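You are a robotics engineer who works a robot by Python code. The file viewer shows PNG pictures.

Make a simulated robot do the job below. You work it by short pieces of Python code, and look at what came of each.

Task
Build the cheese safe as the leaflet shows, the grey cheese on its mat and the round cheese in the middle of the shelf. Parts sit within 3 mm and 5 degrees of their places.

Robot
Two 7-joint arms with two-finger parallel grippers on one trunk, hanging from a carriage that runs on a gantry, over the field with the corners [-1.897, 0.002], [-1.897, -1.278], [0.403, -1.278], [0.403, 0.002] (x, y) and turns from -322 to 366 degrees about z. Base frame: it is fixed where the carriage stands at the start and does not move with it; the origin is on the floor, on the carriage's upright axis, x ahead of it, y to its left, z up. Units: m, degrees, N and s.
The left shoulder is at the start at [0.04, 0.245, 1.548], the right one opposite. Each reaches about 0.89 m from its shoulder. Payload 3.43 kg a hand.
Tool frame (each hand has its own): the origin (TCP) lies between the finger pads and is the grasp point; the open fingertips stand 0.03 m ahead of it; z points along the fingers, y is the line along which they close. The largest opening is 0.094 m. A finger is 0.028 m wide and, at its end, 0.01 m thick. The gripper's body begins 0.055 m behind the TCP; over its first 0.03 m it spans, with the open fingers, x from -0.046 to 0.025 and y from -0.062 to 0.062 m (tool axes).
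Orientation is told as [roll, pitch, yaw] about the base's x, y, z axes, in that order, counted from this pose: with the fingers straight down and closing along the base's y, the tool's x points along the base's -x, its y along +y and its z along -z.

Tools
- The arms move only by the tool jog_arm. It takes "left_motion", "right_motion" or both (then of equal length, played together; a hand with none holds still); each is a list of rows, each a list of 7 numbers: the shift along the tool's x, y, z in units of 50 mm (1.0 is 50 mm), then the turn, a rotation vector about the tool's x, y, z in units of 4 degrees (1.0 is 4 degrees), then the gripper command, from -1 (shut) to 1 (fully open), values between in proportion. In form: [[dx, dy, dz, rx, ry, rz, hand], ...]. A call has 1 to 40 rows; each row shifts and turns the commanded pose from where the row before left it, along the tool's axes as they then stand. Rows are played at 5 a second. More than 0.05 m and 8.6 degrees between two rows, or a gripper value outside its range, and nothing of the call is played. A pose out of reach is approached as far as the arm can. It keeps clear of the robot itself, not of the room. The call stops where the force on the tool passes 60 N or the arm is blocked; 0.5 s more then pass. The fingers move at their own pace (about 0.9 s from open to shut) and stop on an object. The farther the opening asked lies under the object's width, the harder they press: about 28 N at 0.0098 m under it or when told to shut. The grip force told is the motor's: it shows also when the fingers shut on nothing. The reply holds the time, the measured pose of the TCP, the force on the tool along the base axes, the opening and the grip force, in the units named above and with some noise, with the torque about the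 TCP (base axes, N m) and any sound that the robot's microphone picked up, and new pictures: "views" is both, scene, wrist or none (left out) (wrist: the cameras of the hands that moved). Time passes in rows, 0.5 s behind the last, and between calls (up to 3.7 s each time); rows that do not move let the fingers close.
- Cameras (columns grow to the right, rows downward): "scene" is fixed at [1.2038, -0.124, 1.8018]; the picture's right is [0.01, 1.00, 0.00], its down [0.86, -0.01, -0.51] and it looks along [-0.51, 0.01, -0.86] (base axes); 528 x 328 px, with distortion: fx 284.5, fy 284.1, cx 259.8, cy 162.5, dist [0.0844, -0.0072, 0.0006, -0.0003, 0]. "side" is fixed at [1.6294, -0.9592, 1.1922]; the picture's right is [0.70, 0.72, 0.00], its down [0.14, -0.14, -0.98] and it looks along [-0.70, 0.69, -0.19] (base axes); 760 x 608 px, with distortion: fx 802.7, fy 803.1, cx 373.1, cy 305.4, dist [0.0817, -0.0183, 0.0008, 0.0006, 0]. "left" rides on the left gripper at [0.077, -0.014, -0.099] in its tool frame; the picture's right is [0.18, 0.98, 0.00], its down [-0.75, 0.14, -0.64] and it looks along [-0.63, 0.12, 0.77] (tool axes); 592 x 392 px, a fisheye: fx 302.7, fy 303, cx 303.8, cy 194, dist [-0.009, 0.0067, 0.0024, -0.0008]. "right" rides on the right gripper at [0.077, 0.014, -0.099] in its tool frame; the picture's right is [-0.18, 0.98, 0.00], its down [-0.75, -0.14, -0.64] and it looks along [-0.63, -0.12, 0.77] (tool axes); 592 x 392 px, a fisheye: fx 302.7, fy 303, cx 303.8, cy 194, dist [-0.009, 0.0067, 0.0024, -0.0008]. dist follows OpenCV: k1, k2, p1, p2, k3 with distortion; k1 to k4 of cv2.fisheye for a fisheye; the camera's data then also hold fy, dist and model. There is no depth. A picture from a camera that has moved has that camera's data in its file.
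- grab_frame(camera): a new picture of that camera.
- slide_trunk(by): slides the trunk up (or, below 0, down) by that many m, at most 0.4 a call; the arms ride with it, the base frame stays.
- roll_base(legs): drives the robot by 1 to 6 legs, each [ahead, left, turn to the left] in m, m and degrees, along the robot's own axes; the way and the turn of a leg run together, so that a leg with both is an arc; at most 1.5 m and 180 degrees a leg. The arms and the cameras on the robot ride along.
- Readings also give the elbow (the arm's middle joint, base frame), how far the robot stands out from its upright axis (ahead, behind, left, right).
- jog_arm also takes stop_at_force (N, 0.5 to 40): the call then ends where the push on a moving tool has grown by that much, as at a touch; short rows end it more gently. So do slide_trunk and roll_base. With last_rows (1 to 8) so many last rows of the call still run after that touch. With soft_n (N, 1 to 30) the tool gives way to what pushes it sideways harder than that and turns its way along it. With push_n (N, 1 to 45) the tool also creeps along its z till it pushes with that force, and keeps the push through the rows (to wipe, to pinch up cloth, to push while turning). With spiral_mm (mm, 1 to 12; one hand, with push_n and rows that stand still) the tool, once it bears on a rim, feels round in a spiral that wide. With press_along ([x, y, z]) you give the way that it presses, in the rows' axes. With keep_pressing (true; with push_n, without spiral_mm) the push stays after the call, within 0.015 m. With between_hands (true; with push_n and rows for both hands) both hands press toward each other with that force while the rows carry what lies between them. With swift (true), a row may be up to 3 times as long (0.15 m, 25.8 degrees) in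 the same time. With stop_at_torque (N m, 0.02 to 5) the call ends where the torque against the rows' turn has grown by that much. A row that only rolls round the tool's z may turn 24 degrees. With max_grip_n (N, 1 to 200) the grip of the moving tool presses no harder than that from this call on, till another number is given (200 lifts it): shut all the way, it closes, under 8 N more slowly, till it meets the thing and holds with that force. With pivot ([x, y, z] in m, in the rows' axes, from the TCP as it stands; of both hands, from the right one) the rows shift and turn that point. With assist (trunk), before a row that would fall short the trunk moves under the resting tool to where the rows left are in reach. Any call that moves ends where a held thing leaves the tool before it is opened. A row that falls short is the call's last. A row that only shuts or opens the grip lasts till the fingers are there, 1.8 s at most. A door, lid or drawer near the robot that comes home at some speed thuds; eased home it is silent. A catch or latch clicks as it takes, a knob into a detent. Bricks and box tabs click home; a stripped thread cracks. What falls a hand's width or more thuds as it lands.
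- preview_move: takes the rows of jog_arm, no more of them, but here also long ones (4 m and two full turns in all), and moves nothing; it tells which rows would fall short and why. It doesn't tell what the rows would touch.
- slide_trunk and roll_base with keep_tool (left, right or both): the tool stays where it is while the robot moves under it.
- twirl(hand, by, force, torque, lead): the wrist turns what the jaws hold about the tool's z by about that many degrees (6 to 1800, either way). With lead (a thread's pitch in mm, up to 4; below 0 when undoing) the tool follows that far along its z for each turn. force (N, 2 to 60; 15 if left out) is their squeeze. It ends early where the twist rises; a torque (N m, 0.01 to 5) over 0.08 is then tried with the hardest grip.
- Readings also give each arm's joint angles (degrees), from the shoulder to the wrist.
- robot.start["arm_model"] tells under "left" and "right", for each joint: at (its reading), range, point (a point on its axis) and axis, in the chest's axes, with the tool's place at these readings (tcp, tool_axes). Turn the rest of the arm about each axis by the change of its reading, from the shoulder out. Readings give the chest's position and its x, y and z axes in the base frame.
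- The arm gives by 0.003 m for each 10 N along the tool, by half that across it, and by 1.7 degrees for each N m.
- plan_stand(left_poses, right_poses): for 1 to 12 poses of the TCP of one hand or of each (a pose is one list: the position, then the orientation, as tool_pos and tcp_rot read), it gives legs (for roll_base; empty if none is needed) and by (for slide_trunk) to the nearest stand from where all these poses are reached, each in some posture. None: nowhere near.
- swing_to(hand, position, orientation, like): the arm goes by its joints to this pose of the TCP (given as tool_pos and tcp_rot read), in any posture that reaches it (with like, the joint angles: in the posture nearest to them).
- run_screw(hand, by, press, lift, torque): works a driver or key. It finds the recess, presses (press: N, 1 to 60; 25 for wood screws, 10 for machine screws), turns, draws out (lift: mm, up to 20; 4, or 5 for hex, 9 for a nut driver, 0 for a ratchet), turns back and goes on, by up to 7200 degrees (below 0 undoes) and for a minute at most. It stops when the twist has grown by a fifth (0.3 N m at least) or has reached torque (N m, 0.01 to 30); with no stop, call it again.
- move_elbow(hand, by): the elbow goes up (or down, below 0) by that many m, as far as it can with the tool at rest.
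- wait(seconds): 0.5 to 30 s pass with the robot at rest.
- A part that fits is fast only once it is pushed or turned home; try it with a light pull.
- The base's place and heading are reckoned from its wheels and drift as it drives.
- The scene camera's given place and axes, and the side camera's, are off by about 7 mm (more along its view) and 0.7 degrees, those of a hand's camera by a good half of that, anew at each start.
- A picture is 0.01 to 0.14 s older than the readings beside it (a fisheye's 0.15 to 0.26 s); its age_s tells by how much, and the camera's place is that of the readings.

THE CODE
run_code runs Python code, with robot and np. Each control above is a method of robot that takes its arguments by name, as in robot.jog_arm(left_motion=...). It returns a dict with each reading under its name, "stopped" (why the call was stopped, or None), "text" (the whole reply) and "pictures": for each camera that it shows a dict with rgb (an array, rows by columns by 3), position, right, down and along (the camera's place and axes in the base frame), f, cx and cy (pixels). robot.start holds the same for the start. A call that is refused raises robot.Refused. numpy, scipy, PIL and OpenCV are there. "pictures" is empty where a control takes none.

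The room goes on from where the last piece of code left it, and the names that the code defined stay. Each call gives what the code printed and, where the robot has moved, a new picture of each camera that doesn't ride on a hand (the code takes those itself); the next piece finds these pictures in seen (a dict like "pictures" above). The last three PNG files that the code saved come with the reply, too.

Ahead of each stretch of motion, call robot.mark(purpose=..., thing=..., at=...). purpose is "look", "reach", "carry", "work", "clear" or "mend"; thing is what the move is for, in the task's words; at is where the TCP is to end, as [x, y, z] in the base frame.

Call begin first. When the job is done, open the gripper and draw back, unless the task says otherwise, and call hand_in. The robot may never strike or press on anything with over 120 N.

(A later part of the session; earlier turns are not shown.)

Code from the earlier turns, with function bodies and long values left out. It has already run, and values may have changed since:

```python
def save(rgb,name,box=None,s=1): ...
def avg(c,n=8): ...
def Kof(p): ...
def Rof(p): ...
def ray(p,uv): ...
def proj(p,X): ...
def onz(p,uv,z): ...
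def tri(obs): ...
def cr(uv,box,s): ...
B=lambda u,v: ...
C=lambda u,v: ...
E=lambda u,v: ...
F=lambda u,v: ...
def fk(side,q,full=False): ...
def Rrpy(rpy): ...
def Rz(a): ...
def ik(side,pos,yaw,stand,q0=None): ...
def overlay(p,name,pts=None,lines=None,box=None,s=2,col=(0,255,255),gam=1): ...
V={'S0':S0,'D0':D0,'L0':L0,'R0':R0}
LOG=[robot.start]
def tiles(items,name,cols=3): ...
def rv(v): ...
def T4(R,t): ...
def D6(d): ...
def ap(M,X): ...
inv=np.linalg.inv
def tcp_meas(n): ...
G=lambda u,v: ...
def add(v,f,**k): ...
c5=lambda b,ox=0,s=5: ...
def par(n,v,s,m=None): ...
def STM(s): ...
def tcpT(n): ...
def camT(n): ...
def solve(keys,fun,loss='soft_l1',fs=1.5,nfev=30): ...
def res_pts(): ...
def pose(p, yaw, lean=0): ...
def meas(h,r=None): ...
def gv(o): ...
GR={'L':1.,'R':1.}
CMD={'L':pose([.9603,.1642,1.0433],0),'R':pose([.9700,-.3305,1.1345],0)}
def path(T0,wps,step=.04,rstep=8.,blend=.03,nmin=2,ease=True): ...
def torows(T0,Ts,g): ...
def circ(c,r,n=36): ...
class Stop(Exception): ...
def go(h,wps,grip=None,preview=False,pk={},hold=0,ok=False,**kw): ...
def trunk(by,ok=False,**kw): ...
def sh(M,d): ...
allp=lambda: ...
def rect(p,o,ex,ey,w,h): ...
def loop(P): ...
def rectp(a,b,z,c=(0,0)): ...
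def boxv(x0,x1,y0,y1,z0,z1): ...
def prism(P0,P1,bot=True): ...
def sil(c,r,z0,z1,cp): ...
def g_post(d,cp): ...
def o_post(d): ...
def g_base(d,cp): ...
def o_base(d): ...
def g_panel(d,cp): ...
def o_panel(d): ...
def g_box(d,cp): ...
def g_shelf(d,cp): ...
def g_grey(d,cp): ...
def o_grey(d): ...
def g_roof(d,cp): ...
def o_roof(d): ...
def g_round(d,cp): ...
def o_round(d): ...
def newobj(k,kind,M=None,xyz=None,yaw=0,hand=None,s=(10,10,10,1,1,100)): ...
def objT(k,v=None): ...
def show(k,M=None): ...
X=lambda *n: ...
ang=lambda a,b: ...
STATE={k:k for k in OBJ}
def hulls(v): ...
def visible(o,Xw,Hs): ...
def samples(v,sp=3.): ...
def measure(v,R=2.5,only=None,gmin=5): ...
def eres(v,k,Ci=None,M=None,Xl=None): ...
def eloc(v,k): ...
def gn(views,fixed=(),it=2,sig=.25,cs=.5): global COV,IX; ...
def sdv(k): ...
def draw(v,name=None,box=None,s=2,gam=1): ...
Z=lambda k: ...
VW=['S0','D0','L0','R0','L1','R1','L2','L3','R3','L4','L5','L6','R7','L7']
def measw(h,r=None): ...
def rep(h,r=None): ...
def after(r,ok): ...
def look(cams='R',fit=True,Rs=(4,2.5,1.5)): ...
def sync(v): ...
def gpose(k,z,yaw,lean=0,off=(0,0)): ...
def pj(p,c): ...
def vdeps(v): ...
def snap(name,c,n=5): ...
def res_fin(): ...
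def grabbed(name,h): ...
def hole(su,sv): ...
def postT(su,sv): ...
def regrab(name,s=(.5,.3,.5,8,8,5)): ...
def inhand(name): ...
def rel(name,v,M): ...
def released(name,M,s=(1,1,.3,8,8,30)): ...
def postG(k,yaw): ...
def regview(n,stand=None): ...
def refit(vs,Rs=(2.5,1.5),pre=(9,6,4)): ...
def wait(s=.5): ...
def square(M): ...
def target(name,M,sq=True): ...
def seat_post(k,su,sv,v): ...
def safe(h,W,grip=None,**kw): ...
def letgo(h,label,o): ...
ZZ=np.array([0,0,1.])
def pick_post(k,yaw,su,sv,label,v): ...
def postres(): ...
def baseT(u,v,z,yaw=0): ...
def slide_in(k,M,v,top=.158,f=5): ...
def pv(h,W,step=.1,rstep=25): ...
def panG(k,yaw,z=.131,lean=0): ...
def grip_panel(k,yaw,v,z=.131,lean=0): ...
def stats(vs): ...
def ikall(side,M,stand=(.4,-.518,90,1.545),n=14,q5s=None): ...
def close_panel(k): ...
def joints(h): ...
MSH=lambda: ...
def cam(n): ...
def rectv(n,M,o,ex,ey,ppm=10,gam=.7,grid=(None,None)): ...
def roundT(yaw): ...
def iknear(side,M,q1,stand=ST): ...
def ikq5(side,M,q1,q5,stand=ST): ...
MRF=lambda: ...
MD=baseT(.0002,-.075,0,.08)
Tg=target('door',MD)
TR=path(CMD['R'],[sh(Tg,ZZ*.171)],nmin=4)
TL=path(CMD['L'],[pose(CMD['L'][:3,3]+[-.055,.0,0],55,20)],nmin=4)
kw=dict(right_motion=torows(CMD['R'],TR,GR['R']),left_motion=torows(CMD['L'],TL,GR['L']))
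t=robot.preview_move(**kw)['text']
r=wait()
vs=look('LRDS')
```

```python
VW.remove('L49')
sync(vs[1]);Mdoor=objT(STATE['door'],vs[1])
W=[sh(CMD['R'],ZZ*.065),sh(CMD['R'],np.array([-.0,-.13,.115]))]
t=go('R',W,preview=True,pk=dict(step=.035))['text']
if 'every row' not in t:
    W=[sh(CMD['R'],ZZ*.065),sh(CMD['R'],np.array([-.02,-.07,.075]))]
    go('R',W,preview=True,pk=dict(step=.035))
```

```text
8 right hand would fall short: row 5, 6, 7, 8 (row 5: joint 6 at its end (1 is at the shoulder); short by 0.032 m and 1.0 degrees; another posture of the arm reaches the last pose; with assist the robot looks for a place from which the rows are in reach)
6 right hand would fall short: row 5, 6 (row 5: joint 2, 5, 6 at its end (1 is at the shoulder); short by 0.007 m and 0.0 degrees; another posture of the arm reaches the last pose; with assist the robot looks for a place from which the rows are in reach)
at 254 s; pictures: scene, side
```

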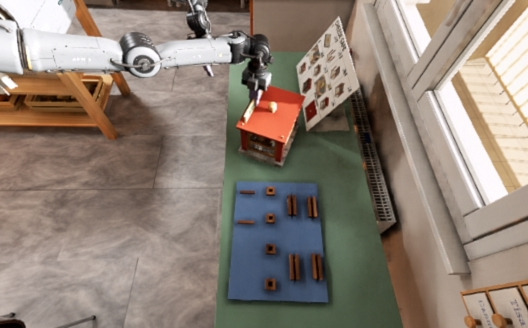

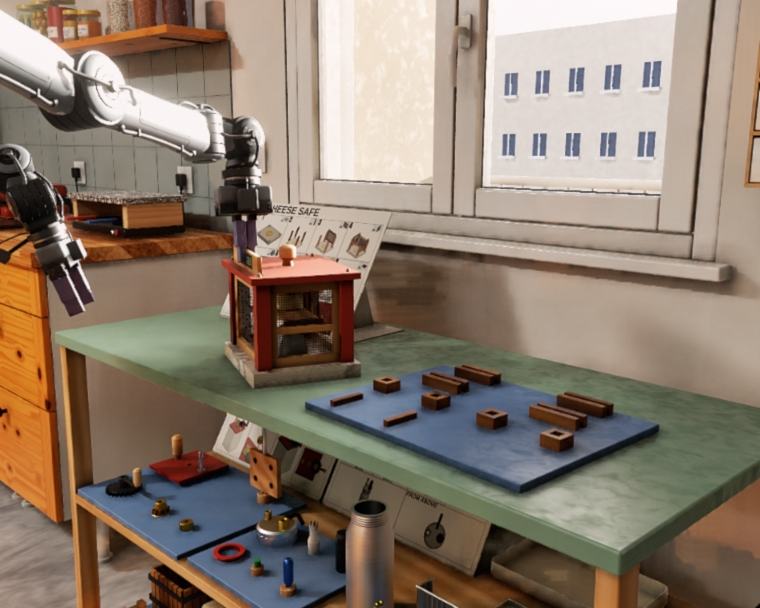

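```python
robot.mark(purpose='clear',thing='door',at=[float(x) for x in CMD['R'][:3,3]+[0,0,.165]])
go('R',CMD['R'],gv(.066),pk=dict(nmin=1))
released('door',Mdoor,(1.5,1,3,8,8,10))
trunk(.165)
wait()
vs=look('LRDS')
B=inv(objT('base'))
for n,k in STATE.items():
    if k.endswith('P'): show(n,B@objT(k))
draw(vs[2],'a.png',(205,220,385,395),5);draw(vs[0],'b.png',(120,100,300,245),6);draw(vs[1],'c.png',None,2)
```

```text
R t 256.6 pos [ 442.9 -117.9 1007.9] rot [-0.4, -10.0, -22.5] err [-0.6 -0.9 -0.3] F [0.0, 1.4, -0.4] Tq [-0.04, -0.04, -0.01] open 0.066 0.0 q [62.0, -19.0, -18.5, 22.0, 23.5, -93.3, 113.6] trunk 0.175 stop None
   > left_mean force: [-0.1, -0.03, -0.05]
   > right_mean force: [-0.03, 0.07, 0.05]
L t 259.2 pos [ 136.9 -296.  1066.7] rot [-0.3, -20.1, 54.9] err [ 1.5 -0.6  0.3] F [0.0, 0.7, 0.3] Tq [-0.02, -0.01, 0.02] open 0.0939 0.0 q [20.6, 43.6, -31.7, 96.6, -67.3, -37.5, 67.5] trunk 0.01 stop None
R t 259.2 pos [ 441.9 -118.3 1171.6] rot [-0.4, -10.0, -22.5] err [-1.6 -1.3 -1.6] F [-0.6, 0.6, 0.8] Tq [0.02, 0.01, -0.01] open 0.066 0.0 q [62.5, -19.2, -18.1, 21.0, 23.4, -92.7, 113.7] trunk 0.01 stop None
L50 tray:38/0.11 base:44/0.32 post1P:45/0.19 post2P:80/0.15 roofP:32/0.18 sBP:18/0.68 doorP:34/0.12 [-0.8 -0.2 -1.  -1.9  2.   0.1]
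R50 tray:77/0.18 roofP:196/0.09 doorP:67/0.15 [-0.7  0.3  0.1 -0.5 -0.3 -0.5]
D50 tray:188/0.17 base:64/0.19 post2P:63/0.15 post3P:85/0.18 post4P:91/0.13 roofP:154/0.19 sAP:67/0.56 doorP:95/0.16 
S50 tray:137/0.11 base:33/0.35 post1P:10/0.85 post3P:16/0.28 post4P:18/0.12 roofP:106/0.26 backP:5/0.76 sAP:9/0.83 doorP:32/0.16 
tcpL50 [ 135.81 -295.65 1067.6 ] yaw 54.90 tilt [-11.33 -16.04]
tcpR50 [ 442.92 -118.02 1172.41] yaw -22.55 tilt [-9.12  4.09]
post1 [-100.46   75.03    0.04] yaw 90.89 tilt [-0.01  0.13]
post2 [-100.3   -75.29    0.06] yaw -179.92 tilt [ 0.03 -0.05]
post3 [99.73 75.42  0.09] yaw 0.78 tilt [-0.03  0.02]
post4 [ 99.69 -74.65   0.31] yaw -90.72 tilt [-0.03  0.07]
shelf [-0.45  1.38 81.55] yaw 0.18 tilt [ 0.03 -0.15]
grey [ 0.67  0.11 -0.03] yaw 0.29 tilt [-0.27  0.11]
roof [  0.27  -0.18 162.98] yaw 0.18 tilt [-0.08  0.17]
back [-0.12 74.57 -0.29] yaw -0.20 tilt [-0.25  0.1 ]
sB [-100.21    0.6     0.01] yaw 90.21 tilt [0.08 0.02]
sA [98.73  0.87  0.13] yaw -90.12 tilt [0.13 0.1 ]
round [-0.39  0.86 83.01] yaw 22.73 tilt [-0.04  0.04]
door [ -1.   -74.51  -0.12] yaw 0.15 tilt [ 0.08 -0.12]
at 260 s; pictures: scene, side, a.png, b.png, c.png
```

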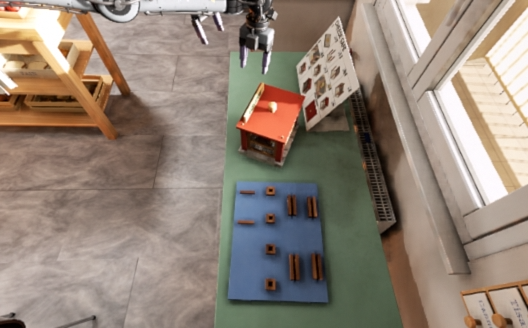

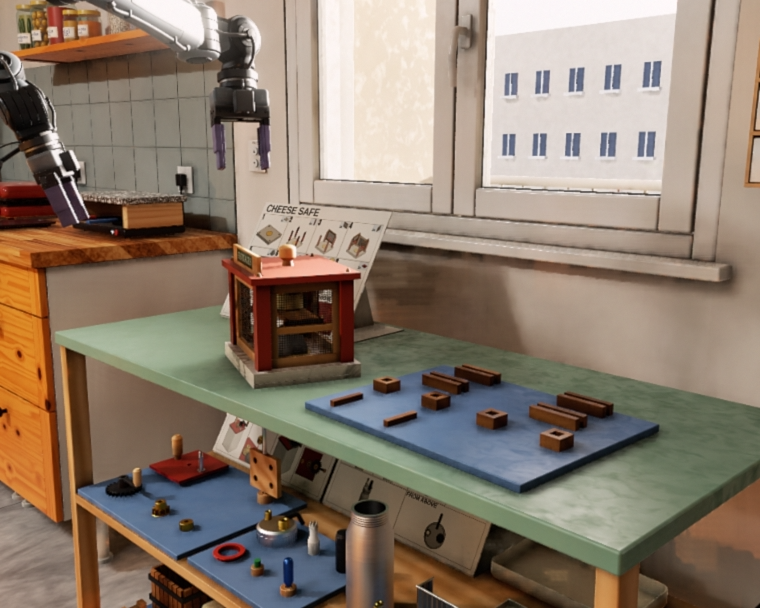

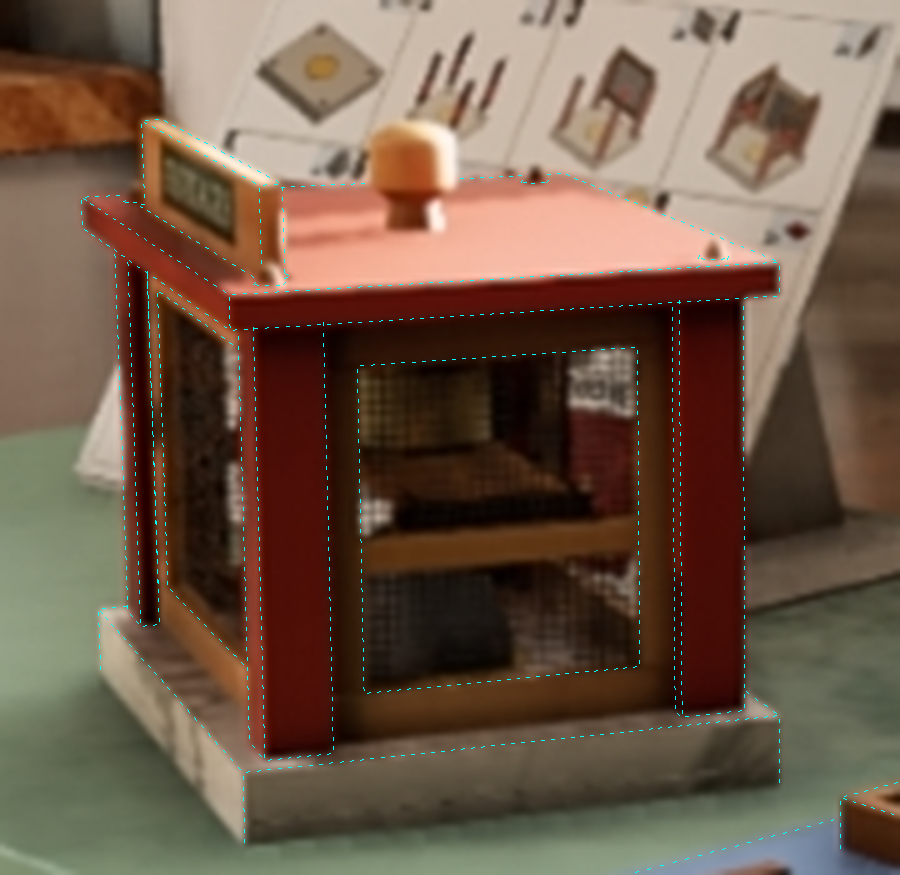

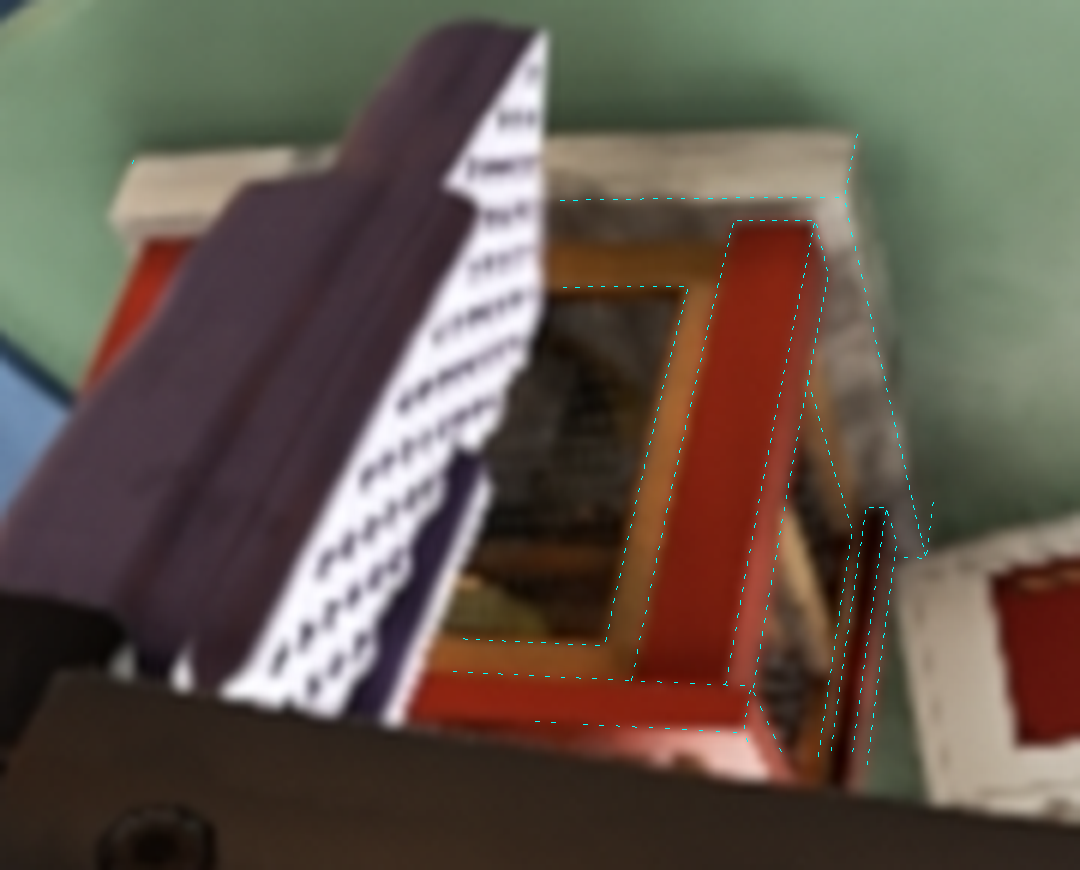

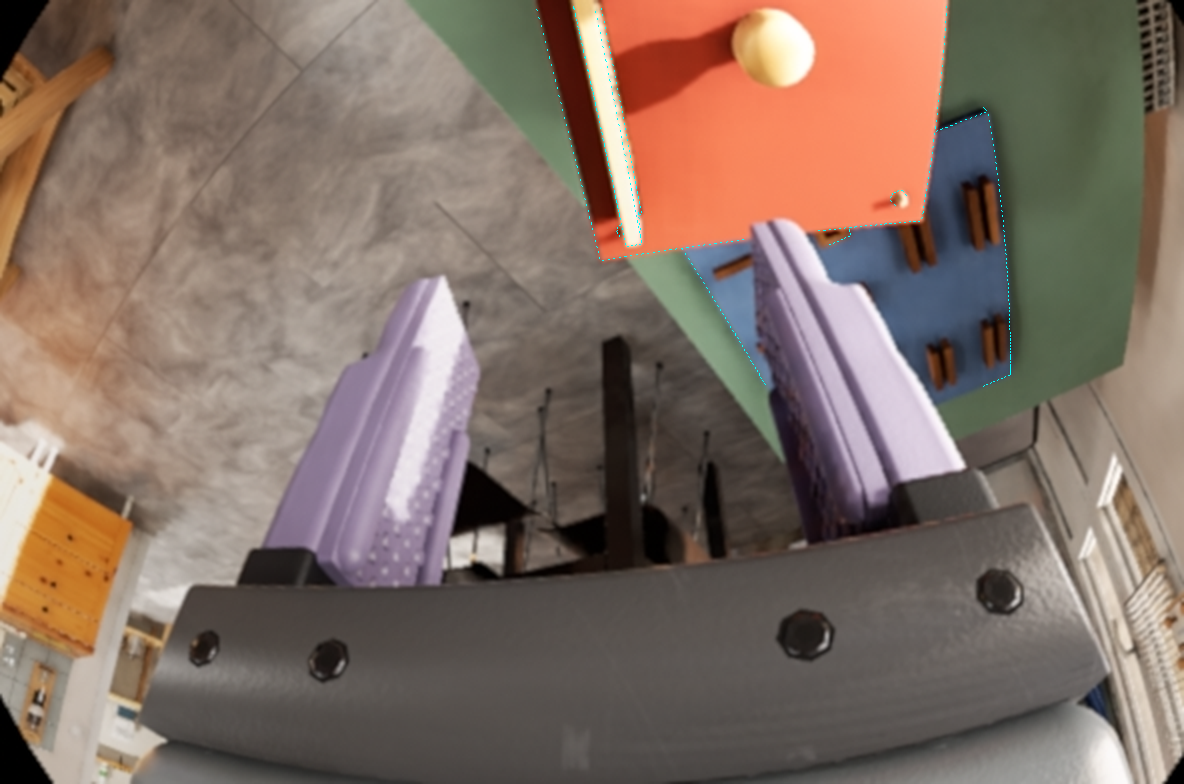

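Request:
hand_in()

```text
Handed in.
```

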